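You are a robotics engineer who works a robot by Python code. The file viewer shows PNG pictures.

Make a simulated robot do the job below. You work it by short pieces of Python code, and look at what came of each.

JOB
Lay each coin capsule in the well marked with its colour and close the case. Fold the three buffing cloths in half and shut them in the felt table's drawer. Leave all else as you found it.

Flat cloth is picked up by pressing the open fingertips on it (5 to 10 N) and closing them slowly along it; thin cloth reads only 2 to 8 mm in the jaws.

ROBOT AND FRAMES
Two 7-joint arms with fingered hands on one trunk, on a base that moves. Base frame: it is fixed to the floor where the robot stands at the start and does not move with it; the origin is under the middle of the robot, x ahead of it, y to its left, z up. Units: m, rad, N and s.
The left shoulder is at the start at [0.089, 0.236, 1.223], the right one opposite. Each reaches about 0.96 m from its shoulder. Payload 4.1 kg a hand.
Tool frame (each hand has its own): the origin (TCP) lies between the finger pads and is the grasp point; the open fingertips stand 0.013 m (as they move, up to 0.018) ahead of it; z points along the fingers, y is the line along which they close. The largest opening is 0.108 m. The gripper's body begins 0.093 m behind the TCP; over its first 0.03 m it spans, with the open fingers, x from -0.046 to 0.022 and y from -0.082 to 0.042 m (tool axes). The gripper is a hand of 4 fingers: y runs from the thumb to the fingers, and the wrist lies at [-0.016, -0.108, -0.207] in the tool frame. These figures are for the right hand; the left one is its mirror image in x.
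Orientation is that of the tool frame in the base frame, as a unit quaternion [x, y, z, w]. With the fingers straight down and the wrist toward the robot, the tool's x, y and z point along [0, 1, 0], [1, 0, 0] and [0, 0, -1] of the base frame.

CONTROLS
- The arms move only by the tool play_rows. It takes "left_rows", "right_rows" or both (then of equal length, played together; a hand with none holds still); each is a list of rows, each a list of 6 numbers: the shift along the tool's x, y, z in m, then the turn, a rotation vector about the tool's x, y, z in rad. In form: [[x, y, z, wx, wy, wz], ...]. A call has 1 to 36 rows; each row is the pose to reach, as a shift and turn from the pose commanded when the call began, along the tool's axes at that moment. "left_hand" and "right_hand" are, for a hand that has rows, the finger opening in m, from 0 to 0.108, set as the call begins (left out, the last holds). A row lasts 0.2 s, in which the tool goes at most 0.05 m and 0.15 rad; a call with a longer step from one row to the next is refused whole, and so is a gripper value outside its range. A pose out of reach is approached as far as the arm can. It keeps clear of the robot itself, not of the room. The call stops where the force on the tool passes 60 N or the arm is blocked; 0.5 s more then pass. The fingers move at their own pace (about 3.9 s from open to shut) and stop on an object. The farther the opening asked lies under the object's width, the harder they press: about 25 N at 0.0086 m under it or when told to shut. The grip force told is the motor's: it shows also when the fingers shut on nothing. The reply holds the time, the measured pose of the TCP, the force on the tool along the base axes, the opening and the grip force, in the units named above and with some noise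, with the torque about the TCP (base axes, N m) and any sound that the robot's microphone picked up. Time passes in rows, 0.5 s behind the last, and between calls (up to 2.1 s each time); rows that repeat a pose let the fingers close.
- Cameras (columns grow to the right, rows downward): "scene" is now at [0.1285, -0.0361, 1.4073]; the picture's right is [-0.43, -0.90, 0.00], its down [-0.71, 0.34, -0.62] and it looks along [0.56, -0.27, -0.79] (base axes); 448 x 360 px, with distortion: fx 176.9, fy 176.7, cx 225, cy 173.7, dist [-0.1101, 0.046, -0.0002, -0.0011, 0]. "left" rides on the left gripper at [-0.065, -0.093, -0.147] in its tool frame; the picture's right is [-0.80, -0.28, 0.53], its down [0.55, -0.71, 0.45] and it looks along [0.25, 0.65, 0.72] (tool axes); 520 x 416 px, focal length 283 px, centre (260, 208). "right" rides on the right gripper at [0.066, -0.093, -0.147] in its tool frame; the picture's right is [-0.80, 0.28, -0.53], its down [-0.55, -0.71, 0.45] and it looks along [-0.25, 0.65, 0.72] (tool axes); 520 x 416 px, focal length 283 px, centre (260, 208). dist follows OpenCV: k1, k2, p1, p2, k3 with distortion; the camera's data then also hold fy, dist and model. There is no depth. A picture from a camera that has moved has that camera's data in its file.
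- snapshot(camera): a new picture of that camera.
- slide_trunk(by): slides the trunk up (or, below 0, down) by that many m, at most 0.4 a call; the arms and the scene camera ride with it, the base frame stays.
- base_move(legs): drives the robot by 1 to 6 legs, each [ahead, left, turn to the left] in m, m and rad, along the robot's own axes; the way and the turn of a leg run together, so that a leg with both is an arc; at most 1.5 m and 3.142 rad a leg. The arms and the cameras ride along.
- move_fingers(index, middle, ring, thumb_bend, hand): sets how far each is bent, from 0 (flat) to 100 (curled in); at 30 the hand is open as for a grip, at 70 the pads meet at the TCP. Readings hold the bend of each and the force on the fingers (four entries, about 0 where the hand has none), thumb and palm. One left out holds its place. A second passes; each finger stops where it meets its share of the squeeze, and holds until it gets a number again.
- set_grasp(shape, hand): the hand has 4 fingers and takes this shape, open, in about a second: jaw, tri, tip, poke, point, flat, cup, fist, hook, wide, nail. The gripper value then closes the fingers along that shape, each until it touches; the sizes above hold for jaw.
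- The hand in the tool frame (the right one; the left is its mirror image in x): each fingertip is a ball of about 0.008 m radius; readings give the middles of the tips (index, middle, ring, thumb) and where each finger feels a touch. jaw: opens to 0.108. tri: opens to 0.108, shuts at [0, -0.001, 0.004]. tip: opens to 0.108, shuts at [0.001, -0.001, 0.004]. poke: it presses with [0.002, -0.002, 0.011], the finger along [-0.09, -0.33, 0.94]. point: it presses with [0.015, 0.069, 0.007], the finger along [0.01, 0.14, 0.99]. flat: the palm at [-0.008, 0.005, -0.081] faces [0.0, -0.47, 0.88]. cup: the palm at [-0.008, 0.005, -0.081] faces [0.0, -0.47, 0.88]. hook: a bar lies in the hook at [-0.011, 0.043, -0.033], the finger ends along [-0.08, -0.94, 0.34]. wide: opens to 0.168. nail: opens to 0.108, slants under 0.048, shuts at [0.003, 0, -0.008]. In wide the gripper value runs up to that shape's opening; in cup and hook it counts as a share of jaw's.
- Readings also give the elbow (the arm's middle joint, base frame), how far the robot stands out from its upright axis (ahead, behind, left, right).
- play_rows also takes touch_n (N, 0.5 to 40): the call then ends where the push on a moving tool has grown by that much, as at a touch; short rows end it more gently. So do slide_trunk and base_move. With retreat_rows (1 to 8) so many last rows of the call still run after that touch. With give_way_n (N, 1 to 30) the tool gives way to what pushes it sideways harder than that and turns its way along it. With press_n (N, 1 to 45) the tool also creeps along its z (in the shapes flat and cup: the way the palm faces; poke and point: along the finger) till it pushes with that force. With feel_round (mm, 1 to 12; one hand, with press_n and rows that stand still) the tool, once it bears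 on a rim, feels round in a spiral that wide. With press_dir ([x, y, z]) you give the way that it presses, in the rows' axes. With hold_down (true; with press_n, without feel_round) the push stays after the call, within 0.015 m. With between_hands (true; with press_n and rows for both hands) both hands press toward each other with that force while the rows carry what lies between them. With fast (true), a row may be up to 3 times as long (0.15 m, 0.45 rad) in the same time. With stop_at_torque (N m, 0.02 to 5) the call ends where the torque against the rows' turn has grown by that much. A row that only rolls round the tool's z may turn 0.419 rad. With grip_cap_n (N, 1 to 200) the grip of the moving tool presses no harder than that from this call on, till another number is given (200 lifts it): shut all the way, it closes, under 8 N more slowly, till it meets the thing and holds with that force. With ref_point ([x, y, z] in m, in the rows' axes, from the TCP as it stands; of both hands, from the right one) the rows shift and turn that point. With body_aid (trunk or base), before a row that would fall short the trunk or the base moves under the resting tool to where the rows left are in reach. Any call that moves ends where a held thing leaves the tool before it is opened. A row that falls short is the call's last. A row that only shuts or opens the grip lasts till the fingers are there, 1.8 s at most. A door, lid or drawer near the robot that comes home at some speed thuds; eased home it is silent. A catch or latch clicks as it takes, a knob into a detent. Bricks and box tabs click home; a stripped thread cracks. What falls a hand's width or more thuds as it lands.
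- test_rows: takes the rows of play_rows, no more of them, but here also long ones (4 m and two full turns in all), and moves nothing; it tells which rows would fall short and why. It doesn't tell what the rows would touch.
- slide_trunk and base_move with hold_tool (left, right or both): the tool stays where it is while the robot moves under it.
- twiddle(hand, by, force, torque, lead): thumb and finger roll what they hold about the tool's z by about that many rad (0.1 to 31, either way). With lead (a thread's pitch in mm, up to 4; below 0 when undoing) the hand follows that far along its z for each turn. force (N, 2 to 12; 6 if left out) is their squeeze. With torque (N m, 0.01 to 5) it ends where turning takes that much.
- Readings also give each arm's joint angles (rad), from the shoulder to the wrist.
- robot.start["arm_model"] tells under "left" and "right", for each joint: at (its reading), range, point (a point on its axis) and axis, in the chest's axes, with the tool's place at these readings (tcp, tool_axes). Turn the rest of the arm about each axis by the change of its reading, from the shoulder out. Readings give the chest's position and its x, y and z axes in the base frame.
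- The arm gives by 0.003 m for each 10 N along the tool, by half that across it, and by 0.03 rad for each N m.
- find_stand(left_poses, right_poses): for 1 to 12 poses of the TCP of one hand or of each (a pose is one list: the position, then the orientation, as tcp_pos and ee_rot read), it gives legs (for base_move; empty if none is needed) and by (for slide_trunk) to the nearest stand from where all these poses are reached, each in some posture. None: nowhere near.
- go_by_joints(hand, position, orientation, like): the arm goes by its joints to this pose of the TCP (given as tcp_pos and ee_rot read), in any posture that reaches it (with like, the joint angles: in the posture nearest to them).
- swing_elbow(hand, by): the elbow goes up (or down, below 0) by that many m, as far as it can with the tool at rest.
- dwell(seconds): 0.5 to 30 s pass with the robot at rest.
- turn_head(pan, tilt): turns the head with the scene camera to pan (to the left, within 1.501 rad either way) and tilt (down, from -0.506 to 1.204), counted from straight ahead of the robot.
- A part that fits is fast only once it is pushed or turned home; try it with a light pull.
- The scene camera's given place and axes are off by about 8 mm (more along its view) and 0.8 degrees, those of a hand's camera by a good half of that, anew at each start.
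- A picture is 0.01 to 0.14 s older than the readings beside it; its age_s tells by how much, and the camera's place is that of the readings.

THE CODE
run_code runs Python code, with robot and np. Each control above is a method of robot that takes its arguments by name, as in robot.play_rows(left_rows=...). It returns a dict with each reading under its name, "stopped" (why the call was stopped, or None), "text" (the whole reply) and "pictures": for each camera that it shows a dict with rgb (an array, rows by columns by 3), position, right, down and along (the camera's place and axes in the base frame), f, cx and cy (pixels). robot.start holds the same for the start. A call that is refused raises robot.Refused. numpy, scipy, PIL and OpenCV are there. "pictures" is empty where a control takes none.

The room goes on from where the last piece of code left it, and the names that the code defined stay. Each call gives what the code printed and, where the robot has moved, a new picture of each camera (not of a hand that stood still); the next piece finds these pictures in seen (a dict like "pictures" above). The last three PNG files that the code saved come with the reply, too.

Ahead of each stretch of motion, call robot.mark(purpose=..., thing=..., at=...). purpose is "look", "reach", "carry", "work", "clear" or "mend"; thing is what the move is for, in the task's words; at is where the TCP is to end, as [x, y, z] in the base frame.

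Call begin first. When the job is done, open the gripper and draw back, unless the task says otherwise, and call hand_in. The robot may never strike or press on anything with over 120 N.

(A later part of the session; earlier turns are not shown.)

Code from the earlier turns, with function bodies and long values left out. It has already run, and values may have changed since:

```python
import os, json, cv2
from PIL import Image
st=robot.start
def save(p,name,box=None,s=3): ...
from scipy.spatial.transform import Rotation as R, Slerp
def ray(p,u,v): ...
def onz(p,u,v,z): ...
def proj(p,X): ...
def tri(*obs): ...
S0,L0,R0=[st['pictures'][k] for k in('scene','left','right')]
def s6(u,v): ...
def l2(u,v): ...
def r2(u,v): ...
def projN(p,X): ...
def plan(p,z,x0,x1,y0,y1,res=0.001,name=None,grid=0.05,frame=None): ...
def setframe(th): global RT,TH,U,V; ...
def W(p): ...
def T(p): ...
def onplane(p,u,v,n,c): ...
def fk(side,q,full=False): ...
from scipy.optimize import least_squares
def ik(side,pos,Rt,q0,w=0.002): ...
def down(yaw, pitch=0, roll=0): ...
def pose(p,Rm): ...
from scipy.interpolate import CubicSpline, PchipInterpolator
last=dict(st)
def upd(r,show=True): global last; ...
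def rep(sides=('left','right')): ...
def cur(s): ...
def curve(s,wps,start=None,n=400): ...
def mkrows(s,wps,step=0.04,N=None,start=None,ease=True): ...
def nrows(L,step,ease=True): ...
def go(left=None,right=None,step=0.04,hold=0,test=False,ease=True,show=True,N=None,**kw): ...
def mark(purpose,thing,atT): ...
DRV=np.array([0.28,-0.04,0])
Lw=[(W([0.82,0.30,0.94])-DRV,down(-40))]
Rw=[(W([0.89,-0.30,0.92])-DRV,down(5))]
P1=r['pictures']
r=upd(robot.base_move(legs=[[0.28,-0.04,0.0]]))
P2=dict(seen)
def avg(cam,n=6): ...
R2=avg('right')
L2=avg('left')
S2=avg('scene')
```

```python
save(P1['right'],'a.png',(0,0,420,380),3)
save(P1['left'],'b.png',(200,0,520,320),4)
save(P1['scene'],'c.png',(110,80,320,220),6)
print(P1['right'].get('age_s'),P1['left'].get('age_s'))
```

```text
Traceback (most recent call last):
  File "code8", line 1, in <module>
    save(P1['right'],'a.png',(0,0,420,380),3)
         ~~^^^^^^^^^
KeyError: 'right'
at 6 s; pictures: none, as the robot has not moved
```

```python
VIEWS={'S0':(S0,'scene'),'L0':(L0,'left'),'R0':(R0,'right'),'S2':(S2,'scene'),'L2':(L2,'left'),'R2':(R2,'right')}
OBS=[]
def add(view,box,s,sig=0.5,**pts):
    for k,(u,v) in pts.items(): OBS.append((view,k,box[0]+u/s,box[1]+v/s,sig))
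add('S0',(110,80),6,wNL=(521,509),wNR=(807,448),wFL=(473,309),wFR=(717,264),bNR=(487,521),bFR=(444,317),bFL=(186,370),oFL=(743,258),oFR=(962,221),oNR=(1082,387),cred=(677,200),cor=(692,240),cpur=(907,201),hL=(617,580),hR=(752,549),lidL=(149,177),lidR=(538,106),caseNL=(183,335),caseNR=(574,256),w0=(222,286),w1=(283,272),w2=(344,260),w3=(403,248),w4=(462,238),w5=(521,227))
add('L0',(0,0),2,sig=0.7,wNL=(808,271),wFL=(669,58),bNR=(758,303),bFR=(640,86),bFL=(415,238),lidL=(339,73),caseNL=(405,207),w0=(428,150),w1=(475,115),w2=(526,78),w3=(579,38))
add('R0',(0,0),2,sig=0.8,wNL=(287,11),wNR=(581,289),wFR=(677,165),oFL=(699,186),cred=(699,124),cor=(681,141))
add('R2',(0,0),3,wFL=(4,310),wFR=(624,778),oFL=(694,814),cred=(743,566),cor=(656,678),cpur=(1101,1001),lidR=(668,121),caseNR=(384,451),caseFR=(541,324),w3=(112,62),w4=(261,183),w5=(399,295))
add('L2',(200,0),5,wFL=(803,244),bFR=(783,316),bFL=(439,984),caseNL=(325,937),w1=(320,640),w2=(399,496),w3=(473,358),w4=(544,228),w5=(613,103),w0=(237,793))
add('S2',(110,90),5,wNL=(519,647),wNR=(801,570),wFL=(454,394),wFR=(693,343),bNR=(481,662),bFR=(424,405),bFL=(165,462),bNL=(165,743),oFL=(720,331),oFR=(927,288),oNR=(1071,487),cred=(648,264),cor=(668,312),lidL=(120,258),lidR=(513,178),caseNL=(157,425),caseNR=(551,333),caseFR=(524,266),w0=(196,366),w1=(257,351),w2=(318,338),w3=(378,324),w4=(437,311),w5=(496,298))
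CORR={c:np.zeros(6) for c in('scene','left','right')}
def cc(p,cam,c=None):
    c=CORR[cam] if c is None else c
    M=np.stack([p['right'],p['down'],p['along']],1); uu,_,vv=np.linalg.svd(M); M=uu@vv
    o=dict(p); o['position']=p['position']+M@c[:3]; M=M@R.from_rotvec(c[3:]).as_matrix()
    o['right'],o['down'],o['along']=M.T; return o
def BA(extra=None):
    names=[k for k in dict.fromkeys(o[1] for o in OBS) if sum(o[1]==k for o in OBS)>1]
    X0=np.array([tri(*[(VIEWS[o[0]][0],o[2],o[3]) for o in OBS if o[1]==k])[0] for k in names])
    cams=['scene','left','right']
    def f(x):
        C={c:x[6*i:6*i+6] for i,c in enumerate(cams)}; zt,zw=x[18:20]; X=dict(zip(names,x[20:].reshape(-1,3)))
        Vc={k:cc(p,c,C[c]) for k,(p,c) in VIEWS.items()}
        res=[(proj(Vc[v],X[k])-[a,b])/s for v,k,a,b,s in OBS if k in X]
        res+=[C['scene']/([.006]*3+[.009]*3),C['left']/([.0035]*3+[.005]*3),C['right']/([.0035]*3+[.005]*3)]
        res+=[[(X[k][2]-zt)/0.0005 for k in names if k[0] in 'wbo' and k[1] in 'NF']]
        res+=[[(X[k][2]-zw)/0.0003 for k in names if k in('w0','w1','w2','w3','w4','w5','caseNL','caseNR','caseFR')]]
        if extra: res+=extra(Vc,X,zt,zw)
        return np.concatenate(res)
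    s=least_squares(f,np.r_[np.zeros(18),.82,.835,X0.ravel()],loss='soft_l1')
    for i,c in enumerate(cams): CORR[c]=s.x[6*i:6*i+6];print(c,CORR[c])
    print('zt,zw',s.x[18:20],'rms',np.sqrt(np.mean(s.fun**2)),np.sqrt(np.diag(np.linalg.inv(s.jac.T@s.jac)))[18:20])
    return dict(zip(names,s.x[20:].reshape(-1,3))),s
X,s_=BA()
for k,v in X.items(): print(k,T(v))
def drawtips(p,side,rd,name,box,s):
    pos=np.array(rd[side+'_tcp_pos']);Rm=R.from_quat(rd[side+'_ee_rot']).as_matrix()
    im=Image.fromarray(p['rgb'].astype(np.uint8)).crop(box);im=np.array(im.resize((im.width*s,im.height*s),Image.BICUBIC))
    for t in rd[side+'_fingertips']:
        Xw=pos+Rm@t; uv=(proj(p,Xw)-box[:2])*s; rad=0.008*p['f']/((Xw-p['position'])@p['along'])*s
        cv2.circle(im,tuple(int(a) for a in uv),int(rad),(255,0,0),1)
    Image.fromarray(im).save(name)
RD2=dict(last)
drawtips(cc(R2,'right'),'right',last,'a.png',(200,150,360,370),5)
drawtips(cc(L2,'left'),'left',last,'b.png',(170,150,330,410),4)
```

```text
scene [-0.0029 -0.0042 -0.008  -0.001  -0.0037  0.0062]
left [-0.0031 -0.0027  0.0029 -0.0138 -0.0078 -0.007 ]
right [-0.0014  0.002   0.0017 -0.0066 -0.0054  0.0015]
zt,zw [0.8049 0.823 ] rms 0.5094363974289785 [0.0037 0.0038]
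wNL [ 0.6803 -0.0494  0.8048]
wNR [ 0.6743 -0.2787  0.8049]
wFL [ 0.9323 -0.0579  0.8051]
wFR [ 0.9263 -0.2878  0.805 ]
bNR [ 0.6766 -0.0212  0.8049]
bFR [ 0.9277 -0.0296  0.8047]
bFL [0.9348 0.2007 0.8049]
oFL [ 0.9307 -0.3157  0.8049]
oFR [ 0.9231 -0.5462  0.8049]
oNR [ 0.6711 -0.5344  0.8049]
cred [ 1.0327 -0.2823  0.8117]
cor [ 0.9626 -0.2774  0.8111]
cpur [ 0.9694 -0.5095  0.8077]
lidL [1.0919 0.2001 0.9055]
lidR [ 1.0849 -0.1613  0.9078]
caseNL [0.9632 0.2005 0.8228]
caseNR [ 0.9614 -0.1613  0.8229]
w0 [1.0229 0.1618 0.823 ]
w1 [1.0225 0.1048 0.823 ]
w2 [1.0215 0.0482 0.8229]
w3 [ 1.021 -0.008  0.823]
w4 [ 1.0207 -0.0651  0.823 ]
w5 [ 1.0199 -0.122   0.823 ]
caseFR [ 1.0563 -0.16    0.8229]
at 6 s; pictures: a.png, b.png
```

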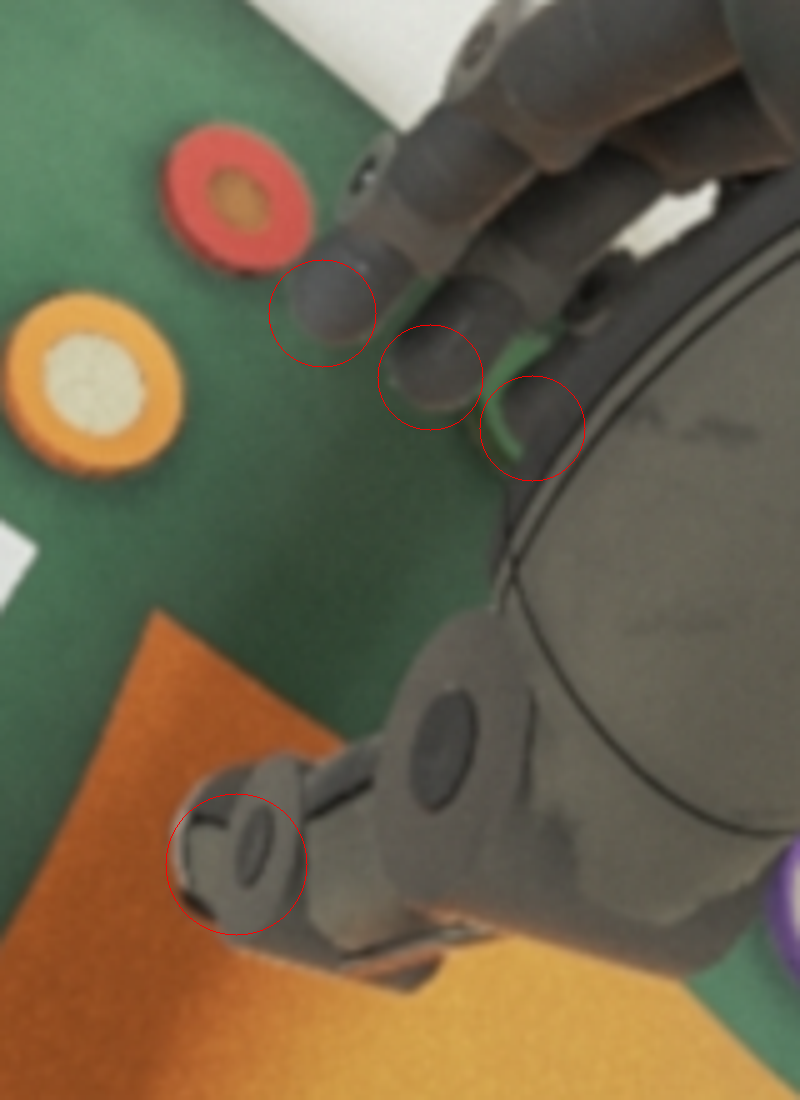

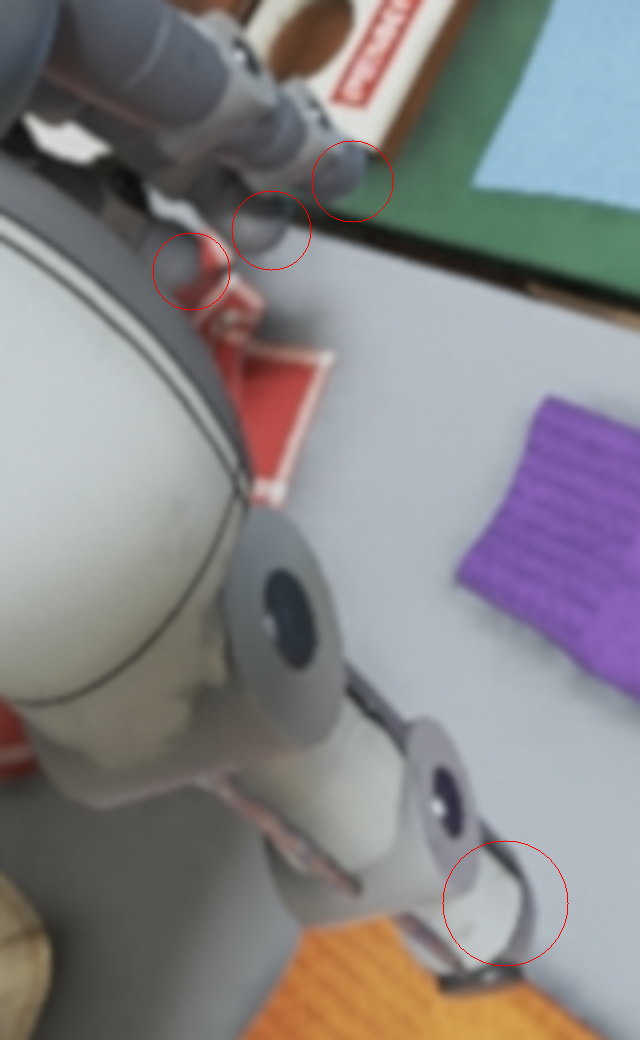

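```python
def samp(p,P):
    u,v=projN(p,P)
    return cv2.remap(np.ascontiguousarray(p['rgb']).astype(np.float32),(u-.5).astype(np.float32),(v-.5).astype(np.float32),cv2.INTER_CUBIC)
def planT(p,z,u0,u1,v0,v1,res=0.0005,grid=0.02,circles=(),name=None):
    us=u1-res*(np.arange(int((u1-u0)/res))+.5); vs=v1-res*(np.arange(int((v1-v0)/res))+.5)
    UU,VV=np.meshgrid(us,vs,indexing='ij')
    im=np.clip(samp(p,W(np.stack([UU,VV,np.full_like(UU,z)],-1))),0,255).astype(np.uint8)
    if grid:
        ov=im.copy()
        for g in np.arange(np.ceil(u0/grid)*grid,u1,grid):
            r=int((u1-g)/res); cv2.line(ov,(0,r),(im.shape[1],r),(255,255,0),1)
            for i in(im,ov): cv2.putText(i,'%.2f'%g,(2,r-2),0,0.4,(255,0,0),1)
        for g in np.arange(np.ceil(v0/grid)*grid,v1,grid):
            c=int((v1-g)/res); cv2.line(ov,(c,0),(c,im.shape[0]),(255,255,0),1)
            for i in(im,ov): cv2.putText(i,'%.2f'%g,(c+2,12),0,0.4,(255,0,0),1)
        im=cv2.addWeighted(im,0.75,ov,0.25,0)
    for a,b,r in circles: cv2.circle(im,(int((v1-b)/res*8-4),int((u1-a)/res*8-4)),int(r/res*8),(0,255,255),1,cv2.LINE_AA,3)
    if name: Image.fromarray(im).save(name)
    return im
def fitcirc(p,c,z,r,ang=(0,360),w=0.004,fixr=False,n=72,sign=0):
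    c=np.array(c[:2],float)
    for it in range(3):
        a=np.radians(np.linspace(ang[0],ang[1],n,endpoint=False)); rs=r+np.linspace(-w,w,41)
        P=np.stack([c[0]+np.outer(np.cos(a),rs),c[1]+np.outer(np.sin(a),rs),np.full((n,41),z)],-1)
        I=samp(p,W(P)); dI=np.gradient(cv2.GaussianBlur(I,(5,1),1.2),axis=1)
        g=np.linalg.norm(dI,axis=2) if not sign else np.maximum(0,sign*dI.mean(2))
        k=g.argmax(1); rr=[]
        for i in range(n):
            ww=np.maximum(0,g[i]-0.7*g[i,k[i]]); ww[np.abs(np.arange(41)-k[i])>7]=0; rr.append((ww@rs)/(ww.sum()+1e-9) if ww.sum()>0 else r)
        rr=np.array(rr); E=c+np.c_[np.cos(a),np.sin(a)]*rr[:,None]
        s=least_squares(lambda x:np.linalg.norm(E-x[:2],axis=1)-(r if fixr else x[2]),np.r_[c,r],loss='cauchy',f_scale=0.0003)
        c=s.x[:2]; r=r if fixr else s.x[2]; w=max(0.002,w*0.7)
    return np.r_[c,r,np.median(np.abs(s.fun))]
R2c=cc(R2,'right');L2c=cc(L2,'left');S2c=cc(S2,'scene')
cs=[]
for k in('cor','cred','cpur'):
    f=fitcirc(R2c,T(X[k]),0.811,0.0195);print(k,f);cs.append(f[:3])
planT(R2c,0.811,0.9,1.12,-0.6,-0.22,0.0003,circles=cs,name='a.png')
cs=[]
for k in('w3','w4','w5'):
    f=fitcirc(R2c,T(X[k]),0.823,0.022,sign=1);print(k,f);cs.append(f[:3])
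planT(R2c,0.823,0.94,1.1,-0.2,0.05,0.0002,circles=cs,name='b.png')
cs=[]
for k in('w0','w1','w2','w3','w4','w5'):
    f=fitcirc(L2c,T(X[k]),0.823,0.022,sign=1);print(k,f);cs.append(f[:3])
planT(L2c,0.823,0.94,1.1,-0.2,0.22,0.0003,circles=cs,name='c.png')
```

```text
cor [ 0.9635 -0.2782  0.0205  0.0002]
cred [ 1.0336 -0.2835  0.0208  0.0004]
cpur [ 0.97   -0.5095  0.0197  0.0006]
w3 [ 1.0213 -0.0091  0.0222  0.0002]
w4 [ 1.0208 -0.066   0.0221  0.0002]
w5 [ 1.0205 -0.1229  0.0221  0.0002]
w0 [1.0218 0.1618 0.0196 0.0006]
w1 [1.0225 0.1054 0.0211 0.0005]
w2 [1.0204 0.0486 0.0202 0.0006]
w3 [ 1.0208 -0.0079  0.0208  0.0006]
w4 [ 1.0196 -0.0643  0.0204  0.0006]
w5 [ 1.0191 -0.1204  0.0207  0.0007]
at 6 s; pictures: a.png, b.png, c.png
```

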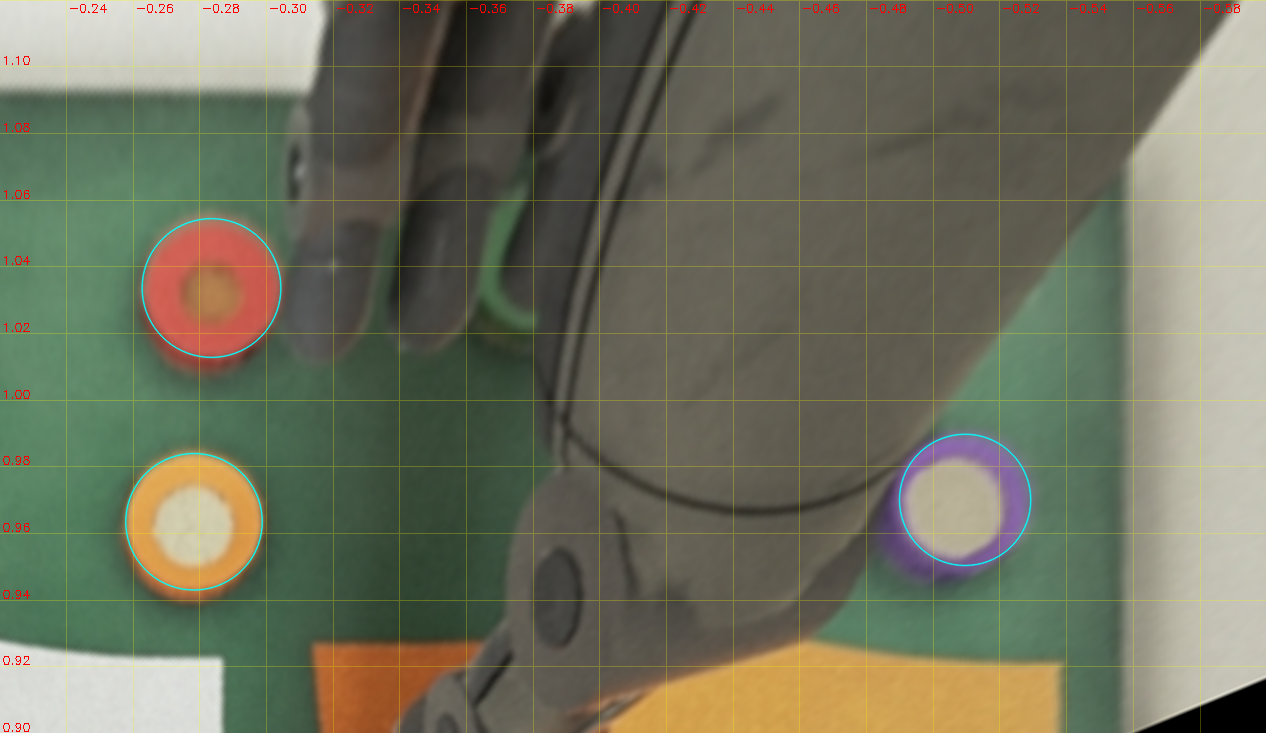

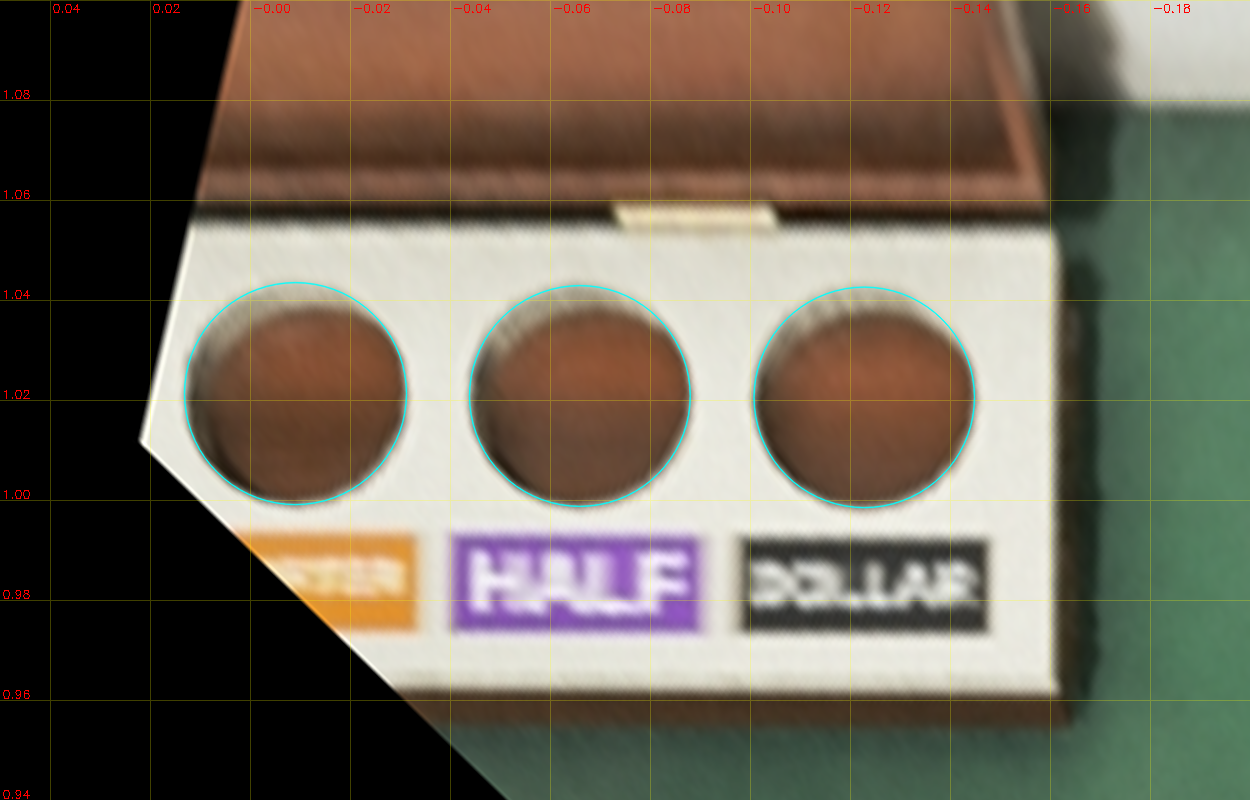

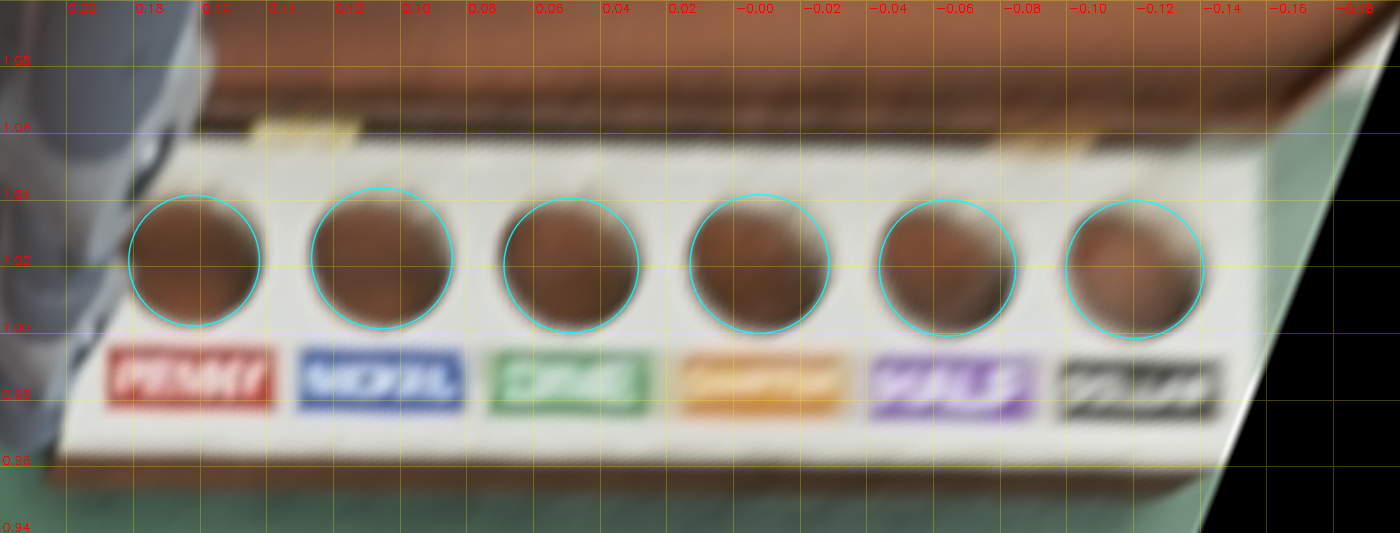

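```python
mark('reach','orange coin capsule',[0.9635,-0.278,0.815])
r=upd(robot.set_grasp(shape='nail',hand='right'),False);print(last['right_fingertips'],last['right_bend'])
Rg=down(75,0,0)
for roll in(10,-10): print(roll,T(down(75,0,roll)[:,2]))
for yaw in (70,80,90):
    for tgt in([1.022,0.162,0.835],[1.021,-0.009,0.835],[0.9635,-0.278,0.815]):
        q,e=ik('right',W(tgt)-np.array(last['chest position']),down(yaw,0,-10),np.array(last['right_joint angles']));print(yaw,tgt,q.round(2),round(e,4),T(fk('right',q,True)[2][3]+last['chest position']))
```

```text
[[-0.0005, 0.0582, 0.0033], [-0.01, -0.0041, -0.0456], [-0.0269, -0.0083, -0.0551], [-0.0072, -0.0609, 0.0031]] [31.0, 90.0, 92.0, 32.0]
10 [-0.1677  0.0449 -0.9848]
-10 [ 0.1677 -0.0449 -0.9848]
70 [1.022, 0.162, 0.835] [ 0.87 -0.1  -0.26  1.1   0.42 -1.25 -0.58] 0.0001 [ 0.6704 -0.0898  0.9799]
70 [1.021, -0.009, 0.835] [ 0.67  0.11 -0.14  1.44  0.56 -1.45 -0.73] 0.0 [ 0.6542 -0.1925  0.9327]
70 [0.9635, -0.278, 0.815] [ 0.4   0.38  0.22  1.66  0.84 -1.66 -1.03] 0.0 [ 0.5894 -0.3314  0.9022]
80 [1.022, 0.162, 0.835] [ 0.9  -0.09 -0.22  1.05  0.54 -1.29 -0.79] 0.0001 [ 0.6808 -0.0904  0.9917]
80 [1.021, -0.009, 0.835] [ 0.71  0.12 -0.1   1.39  0.67 -1.51 -0.91] 0.0 [ 0.6654 -0.1928  0.9431]
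80 [0.9635, -0.278, 0.815] [ 0.45  0.39  0.24  1.59  0.92 -1.74 -1.19] 0.0 [ 0.6039 -0.3323  0.9121]
90 [1.022, 0.162, 0.835] [ 0.96 -0.08 -0.18  0.96  0.65 -1.33 -1.  ] 0.0001 [ 0.6928 -0.0878  1.0086]
90 [1.021, -0.009, 0.835] [ 0.75  0.13 -0.07  1.31  0.76 -1.57 -1.09] 0.0001 [ 0.678  -0.1907  0.9561]
90 [0.9635, -0.278, 0.815] [ 0.49  0.41  0.24  1.51  0.97 -1.82 -1.35] 0.0001 [ 0.6193 -0.3326  0.9234]
at 7 s; pictures: scene, right
```

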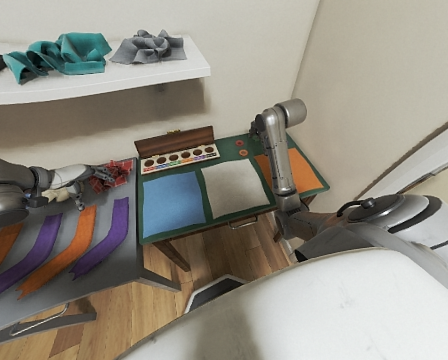

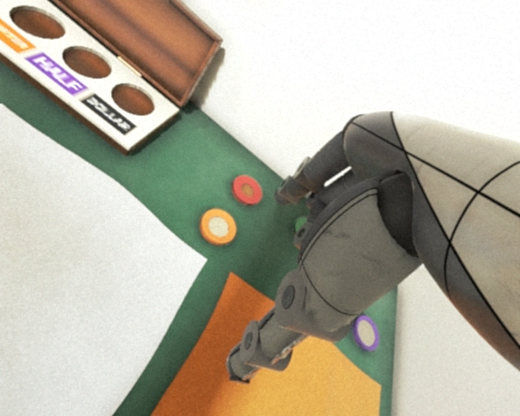

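```python
RL=-8
go(right=[(W([0.9635,-0.278,0.855]),down(70,0,RL))],right_hand=0.05,step=0.04)
print(last['right_fingertips'])
R3=avg('right');RD3=dict(last)
save(R3,'a.png',None,2.5)
drawtips(cc(R3,'right'),'right',last,'b.png',(190,160,360,370),5)
```

```text
t 9.3 stopped: None
  left T [0.8156 0.3006 0.9406] yaw -39.8 z [ 0.003  0.002 -1.   ] F [ 0.2  1.5 -0.6] gap 0.1076 grip 0.0 elbowT [0.485 0.6   1.229] q [ 1.11  1.34 -1.36  2.22  1.1  -0.68  0.48]
  right T [ 0.9638 -0.278   0.8543] yaw 70.1 z [ 0.13  -0.041 -0.991] F [ 0.7 -0.4  0.4] gap 0.0497 grip 0.2 elbowT [ 0.599 -0.364  0.921] q [ 0.43  0.48  0.16  1.72  0.97 -1.69 -0.9 ]
[[0.0004, 0.033, -0.0066], [-0.0092, -0.0041, -0.0514], [-0.0274, -0.0071, -0.0597], [-0.0022, -0.0331, -0.0077]]
at 9 s; pictures: scene, right, a.png, b.png
```

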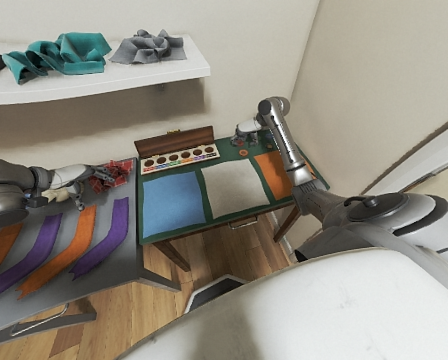

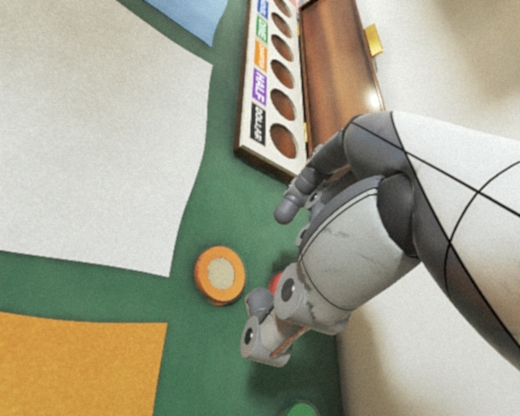

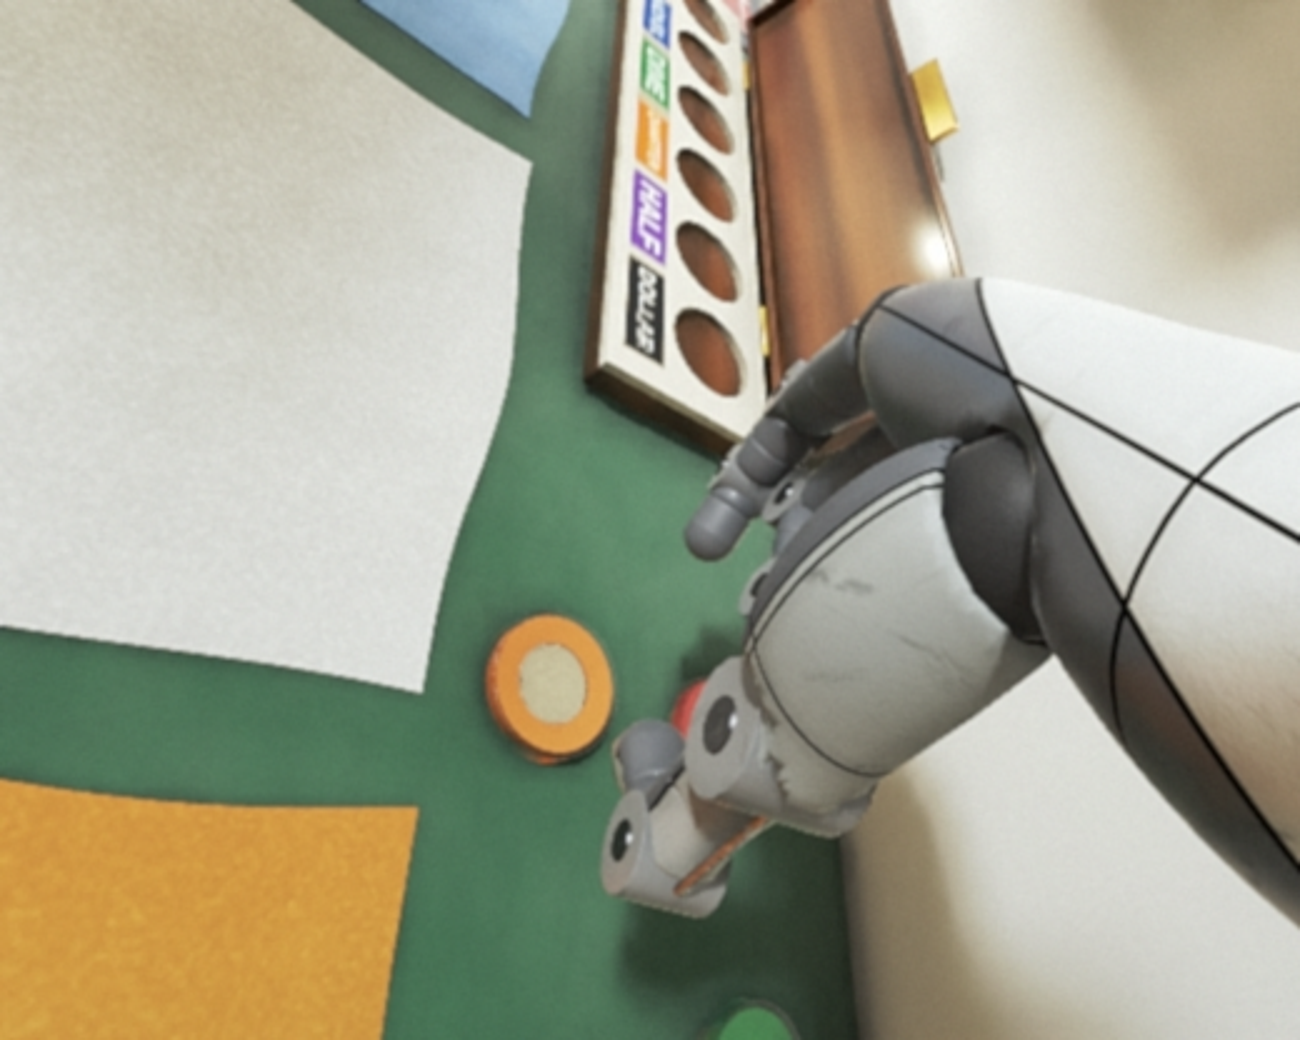

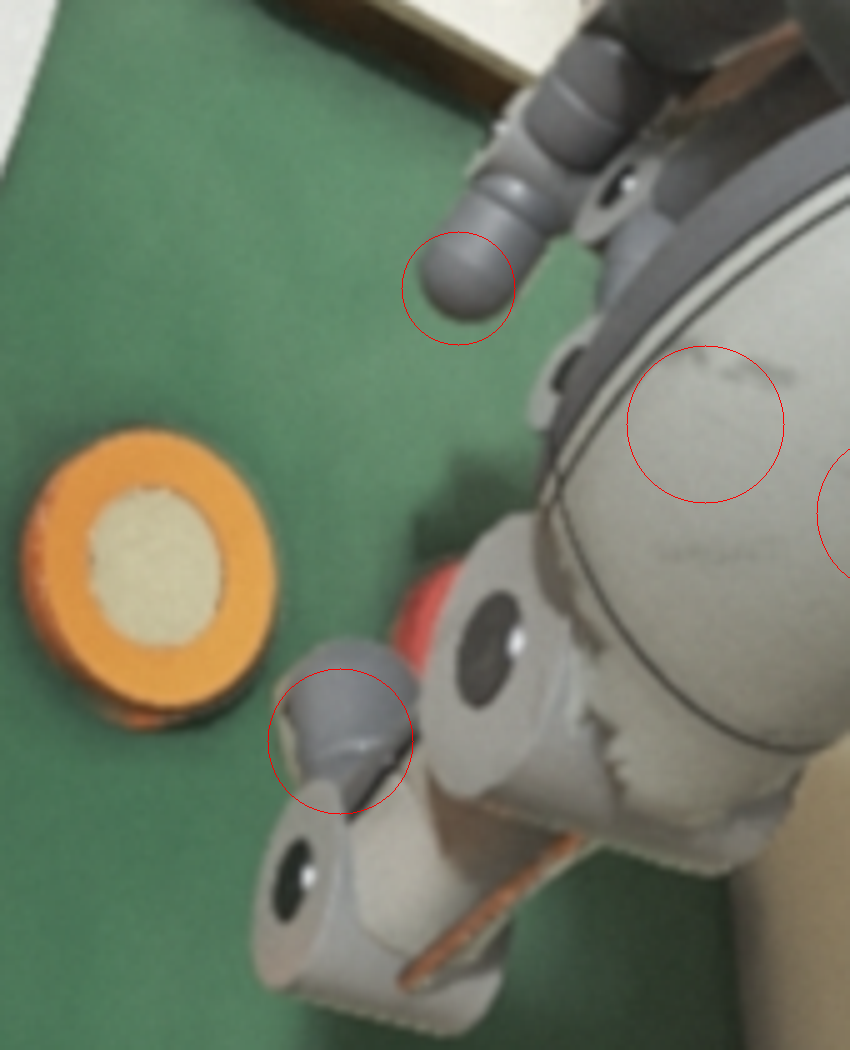

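```python
VIEWS['R3']=(R3,'right')
add('R3',(0,0),2.5,wFL=(533,162),wFR=(423,693),oFL=(419,808),bFR=(529,118),caseNR=(605,362))
def subpix(p,u,v,w=4):
    im=p['rgb'].astype(np.float32); best=None
    x0,y0=int(u),int(v); pt=im[max(0,y0-w):y0+w+1,max(0,x0-w):x0+w+1].reshape(-1,3); e=np.linalg.svd(pt-pt.mean(0),full_matrices=False)[2][0]
    g=(im@e).astype(np.float32)
    c=cv2.cornerSubPix(g,np.array([[[u-.5,v-.5]]],np.float32),(w,w),(1,1),(3,50,1e-3))[0,0]+.5
    return c
def setobs(view,k,uv,sig):
    global OBS
    OBS=[o for o in OBS if not(o[0]==view and o[1]==k)]+[(view,k,float(uv[0]),float(uv[1]),sig)]
for o in list(OBS):
    if o[0][0]!='S' and o[1][0] in 'wbo' and o[1][1] in 'NF' and o[2]>6:
        c=subpix(VIEWS[o[0]][0],o[2],o[3]); print(o[:2],(c-o[2:4]).round(2))
R3c=cc(R3,'right')
OBS=[o for o in OBS if not(o[0] in('L0','L2') and o[1] in('w0','w1','w2','w3','w4','w5'))]
def circobs(view,k,z,r,sig=0.3,c0=None,**kw):
    p=cc(*VIEWS[view]); f=fitcirc(p,T(X[k]) if c0 is None else c0,z,r,**kw); setobs(view,k,proj(p,W([f[0],f[1],z])),sig); print(view,k,f); return f[:3]
cs=[circobs('R3',k,0.823,0.022,sign=1) for k in('w2','w3','w4','w5')]
planT(R3c,0.823,0.94,1.1,-0.2,0.15,0.0003,circles=cs,name='a.png')
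for k in('w3','w4','w5'): circobs('R2',k,0.823,0.022,sign=1)
circobs('R2','cor',0.811,0.012,w=0.003)
cs=[circobs('R3','cor',0.811,0.012,w=0.003),fitcirc(R3c,T(X['cor']),0.811,0.0205,w=0.003)[:3]];print(cs)
planT(R3c,0.811,0.9,1.0,-0.33,-0.23,0.00015,circles=cs,name='b.png')
```

```text
('L0', 'wNL') [ 0.22 -0.26]
('L0', 'wFL') [ 0.   -0.05]
('L0', 'bNR') [-0.37 -0.58]
('L0', 'bFR') [-0.8  -0.47]
('L0', 'bFL') [-0.18 -0.01]
('R0', 'wNL') [-0.38  0.01]
('R0', 'wNR') [-0.59  0.61]
('R0', 'wFR') [0. 0.]
('R0', 'oFL') [0.04 0.06]
('R2', 'wFR') [-0.16  0.53]
('R2', 'oFL') [-0.18  0.49]
('L2', 'wFL') [-0.21 -0.31]
('L2', 'bFR') [ 0.04 -0.77]
('L2', 'bFL') [ 0.1  -0.55]
('R3', 'wFL') [-0.17  0.54]
('R3', 'wFR') [-0.28  0.18]
('R3', 'oFL') [-0.28 -0.24]
('R3', 'bFR') [-0.27  0.18]
R3 w2 [1.0184 0.0472 0.0212 0.0005]
R3 w3 [ 1.0175 -0.0094  0.0211  0.0005]
R3 w4 [ 1.0173 -0.0665  0.0214  0.0003]
R3 w5 [ 1.0171 -0.1231  0.0216  0.0003]
R2 w3 [ 1.0213 -0.0091  0.0222  0.0002]
R2 w4 [ 1.0208 -0.066   0.0221  0.0002]
R2 w5 [ 1.0205 -0.1229  0.0221  0.0002]
R2 cor [ 0.9618 -0.2782  0.0117  0.0002]
R3 cor [ 0.9592 -0.2781  0.0116  0.0001]
[array([ 0.9592, -0.2781,  0.0116]), array([ 0.9608, -0.2774,  0.0202])]
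at 9 s; pictures: a.png, b.png
```

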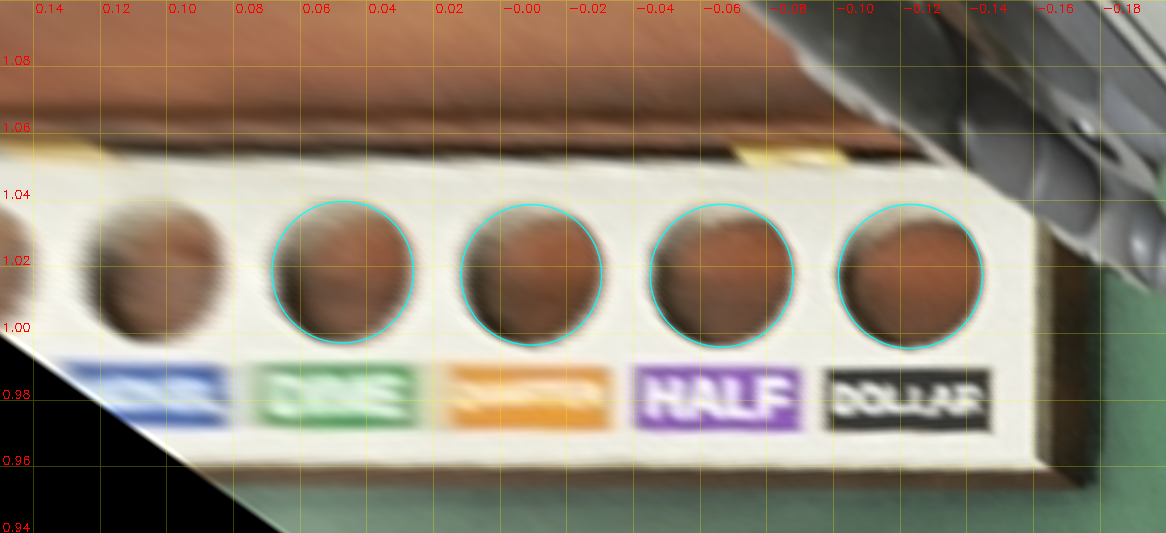

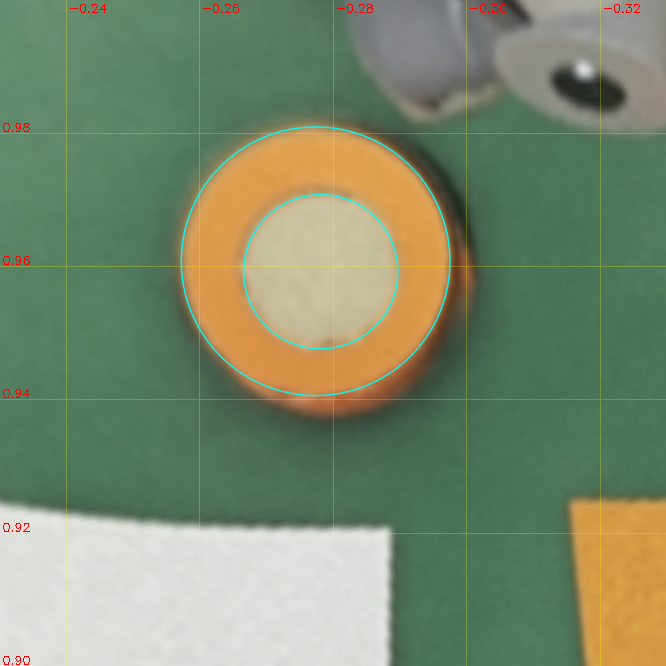

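```python
circobs('R2','cor',0.811,0.0205,w=0.003);circobs('R3','cor',0.811,0.0205,w=0.003)
for o in list(OBS):
    if o[0] in('R2','R3','L2') and o[1][0] in 'wbo' and o[1][1] in 'NF' and o[2]>6:
        setobs(o[0],o[1],subpix(VIEWS[o[0]][0],o[2],o[3]),0.35)
X,s_=BA()
for k,v in X.items(): print(k,T(v))
for v,k,a,b,s in OBS:
    if k in X and v[0]!='S': print(v,k,(proj(cc(*VIEWS[v]),X[k])-[a,b]).round(1),end='; ')
drawtips(cc(R3,'right'),'right',RD3,'b.png',(190,160,360,370),5)
```

```text
R2 cor [ 0.9634 -0.2782  0.0205  0.0002]
R3 cor [ 0.9608 -0.2774  0.0202  0.0001]
scene [-0.0011 -0.0026 -0.0071 -0.0035 -0.0039  0.0062]
left [-0.0011 -0.0011  0.0021 -0.0166 -0.0061 -0.0039]
right [-0.0035  0.0044  0.0026 -0.0115 -0.005   0.0013]
zt,zw [0.8008 0.8171] rms 0.6151191313170629 [0.0034 0.0035]
wNL [ 0.6785 -0.0509  0.8007]
wNR [ 0.6724 -0.2802  0.8008]
wFL [ 0.9303 -0.0587  0.8012]
wFR [ 0.9235 -0.2892  0.8008]
bNR [ 0.675  -0.0226  0.8008]
bFR [ 0.9254 -0.0309  0.8007]
bFL [0.9338 0.2005 0.8007]
oFL [ 0.9278 -0.3172  0.8007]
oFR [ 0.9209 -0.5476  0.8008]
oNR [ 0.6691 -0.5363  0.8008]
cred [ 1.032  -0.284   0.8061]
cor [ 0.962  -0.2795  0.806 ]
cpur [ 0.9656 -0.5101  0.8053]
lidL [1.0905 0.1989 0.9015]
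lidR [ 1.0833 -0.1624  0.9036]
caseNL [0.9639 0.2002 0.817 ]
caseNR [ 0.962  -0.1619  0.817 ]
w0 [1.0222 0.1618 0.8171]
w1 [1.0235 0.1051 0.8171]
w2 [1.0211 0.0482 0.8171]
w3 [ 1.0206 -0.0088  0.8172]
w4 [ 1.0203 -0.0659  0.8171]
w5 [ 1.02   -0.1231  0.8172]
caseFR [ 1.056  -0.1607  0.8171]
L0 wNL [0.1 0.1]; L0 wFL [-0.1  1. ]; L0 bNR [-0.1  0.1]; L0 bFR [-0.7  0.1]; L0 bFL [-0.2  0.4]; L0 lidL [0.  0.1]; L0 caseNL [-1.6  0.6]; R0 wNL [ 0.2 -0.4]; R0 wNR [-0.2  0.1]; R0 wFR [-0.4  0.2]; R0 oFL [-0.4 -0.3]; R0 cred [-0.3 -0.3]; R0 cor [ 0.3 -0.1]; R2 wFL [ 0.1 -0.1]; R2 cred [0.1 0. ]; R2 cpur [-0.1  0. ]; R2 lidR [ 0. -0.]; R2 caseNR [ 1.1 -0.6]; R2 caseFR [ 0. -0.]; L2 caseNL [ 0.1 -0.9]; R3 caseNR [-1.8 -0.4]; R3 w2 [0. 0.]; R3 w3 [0.2 0.2]; R3 w4 [0.1 0.1]; R3 w5 [0.  0.1]; R2 w3 [-0.2  0.1]; R2 w4 [-0.1  0. ]; R2 w5 [-0.1  0. ]; R2 cor [ 0.  -0.2]; R3 cor [-0.1  0. ]; R2 wFR [ 0.1 -0.1]; R2 oFL [0.2 0.2]; L2 wFL [ 0. -0.]; L2 bFR [ 0.2 -0.1]; L2 bFL [ 0.  -0.1]; R3 wFL [-0.1  0.1]; R3 wFR [-0.1 -0. ]; R3 oFL [ 0. -0.]; R3 bFR [0.2 0. ];
at 9 s; pictures: b.png
```

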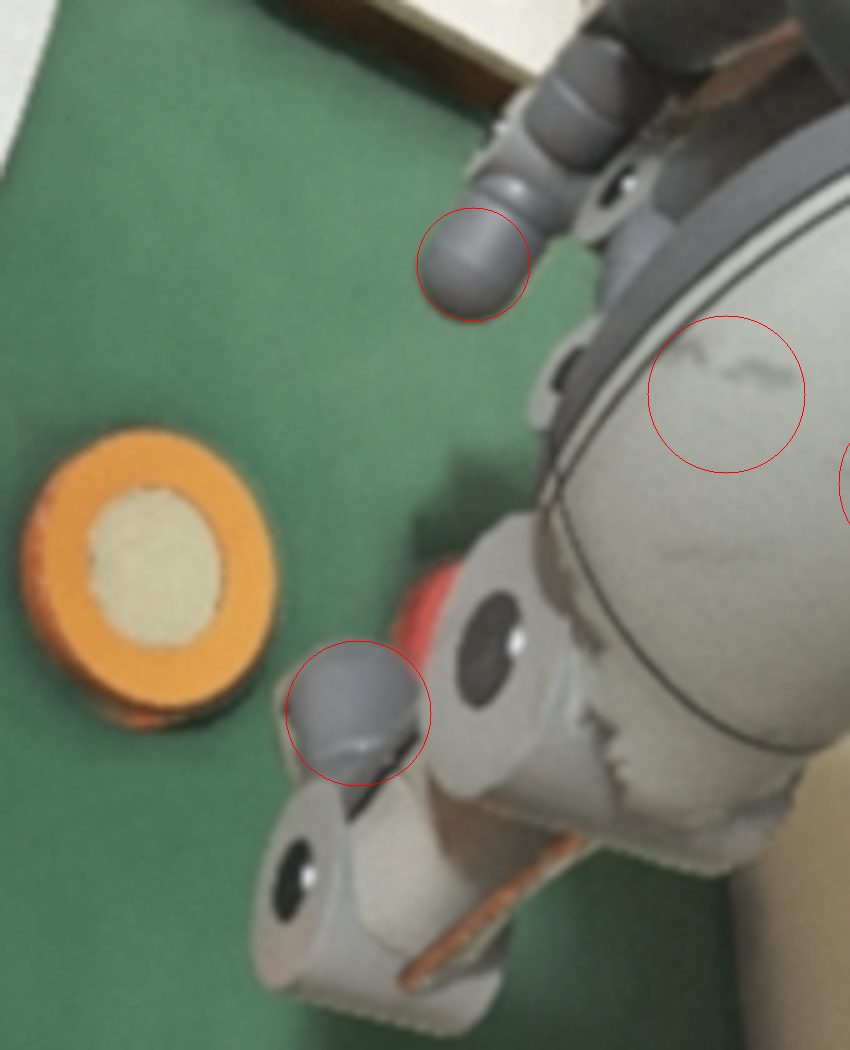

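```python
def dirT(s,v): return [float(x) for x in cur(s)[1].T@W(v)]
def still(s,n,show=True,**kw): return upd(robot.play_rows(**{s+'_rows':[[0.0]*6]*n},**kw),show)
go(right=[(W([0.962,-0.2795,0.810]),down(70,0,RL))],step=0.025,show=False);rep(['right'])
still('right',5,press_n=3,press_dir=dirT('right',[0,0,-1]),show=False);rep(['right'])
print(last['text'][:300]);print(last['right_fingertips'],last['right_finger forces'])
R4=avg('right',4);RD4=dict(last)
drawtips(cc(R4,'right'),'right',last,'b.png',(190,160,360,370),5)
```

```text
t 10.4 stopped: None
  right T [ 0.9621 -0.28    0.8103] yaw 70.1 z [ 0.127 -0.051 -0.991] F [ 0.8 -0.1  0.6] gap 0.0497 grip 0.1 elbowT [ 0.585 -0.362  0.911] q [ 0.39  0.47  0.14  1.66  0.94 -1.61 -0.96]
t 11.7 stopped: None
  right T [ 0.9624 -0.2801  0.8047] yaw 70.0 z [ 0.127 -0.051 -0.991] F [ 0.7 -0.2  0.1] gap 0.0497 grip 0.1 elbowT [ 0.584 -0.361  0.91 ] q [ 0.38  0.47  0.13  1.65  0.94 -1.6  -0.97]
time: 11.7
left_tcp_pos: [0.8505, 0.1797, 0.9405]
left_ee_rot: [0.934, 0.358, 0.002, 0.0]
left_contact_force: [0.5, 1.3, -0.6]
left_mean force: [0.48, 1.44, -0.57]
left_moment: [-0.36, 0.07, 0.08]
left_finger_gap: 0.1076
left_grasp_force: 0.1
left_shape: jaw
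left_bend: [30.0, 30.0, 30.0, 30.0]
left_
[[0.0004, 0.033, -0.0066], [-0.0092, -0.0041, -0.0514], [-0.0274, -0.0071, -0.0597], [-0.0022, -0.0331, -0.0077]] [0.1, 0.0, 0.1, 0.1, 0.0, 0.0]
at 12 s; pictures: scene, right, b.png
```

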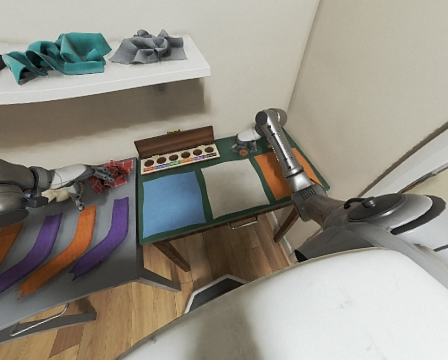

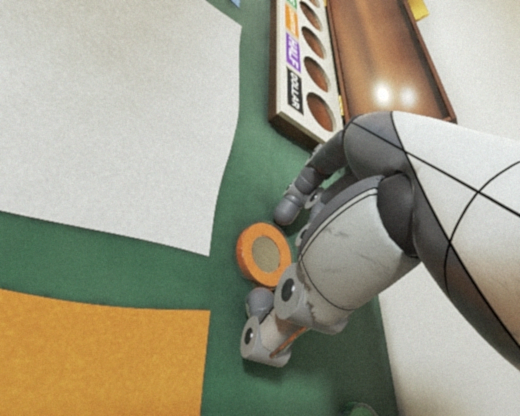

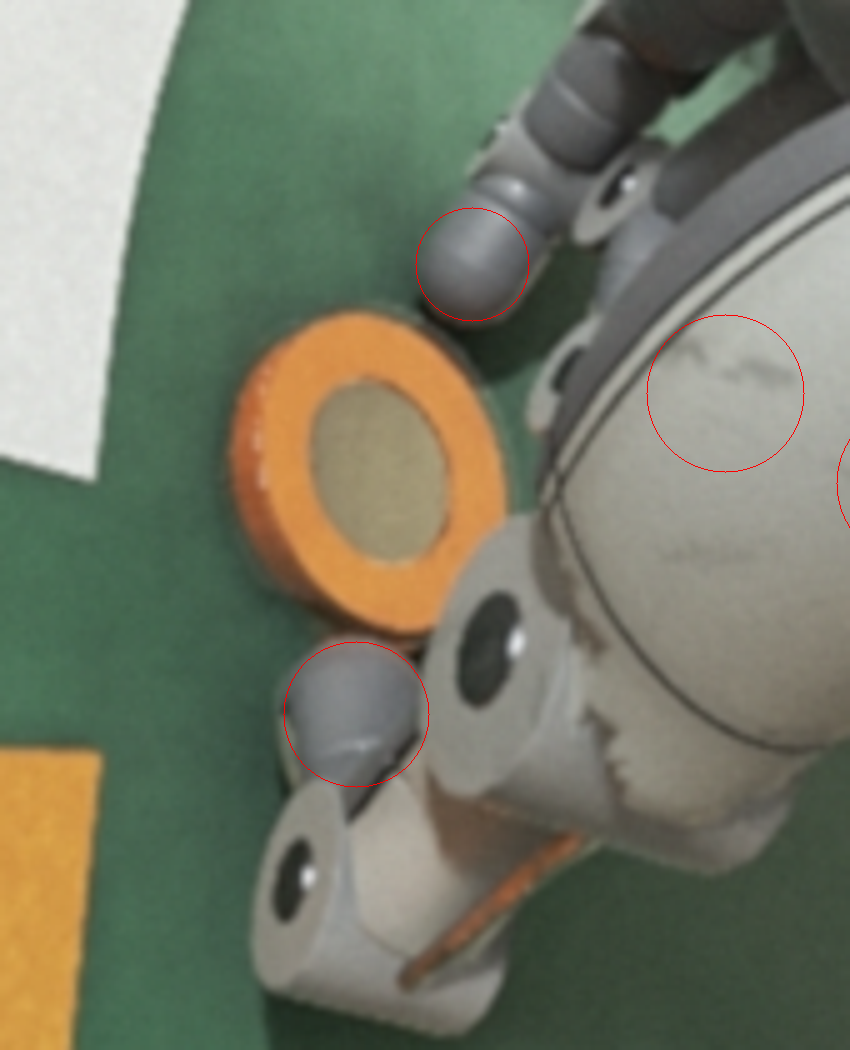

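```python
still('right',6,press_n=3,press_dir=dirT('right',[0,0,-1]),show=False);rep(['right'])
print(last['right_fingertips'],last['right_finger forces'],last.get('right_mean force'))
R4=avg('right',8);RD4=dict(last)
drawtips(cc(R4,'right'),'right',last,'b.png',(210,190,330,330),8)
planT(cc(R4,'right'),0.806,0.92,1.0,-0.32,-0.24,0.0001,grid=0.01,name='a.png')
```

```text
t 13.2 stopped: None
  right T [ 0.9624 -0.2797  0.8026] yaw 70.0 z [ 0.129 -0.049 -0.99 ] F [1.3 0.4 3.2] gap 0.0495 grip 0.1 elbowT [ 0.583 -0.362  0.91 ] q [ 0.38  0.46  0.13  1.64  0.94 -1.59 -0.97]
[[0.0004, 0.033, -0.0066], [-0.0092, -0.0041, -0.0514], [-0.0274, -0.0071, -0.0597], [-0.0022, -0.0331, -0.0077]] [2.8, 0.0, 0.0, 0.1, 0.1, 0.1] [1.14, -0.16, 1.96]
at 13 s; pictures: scene, b.png, a.png
```

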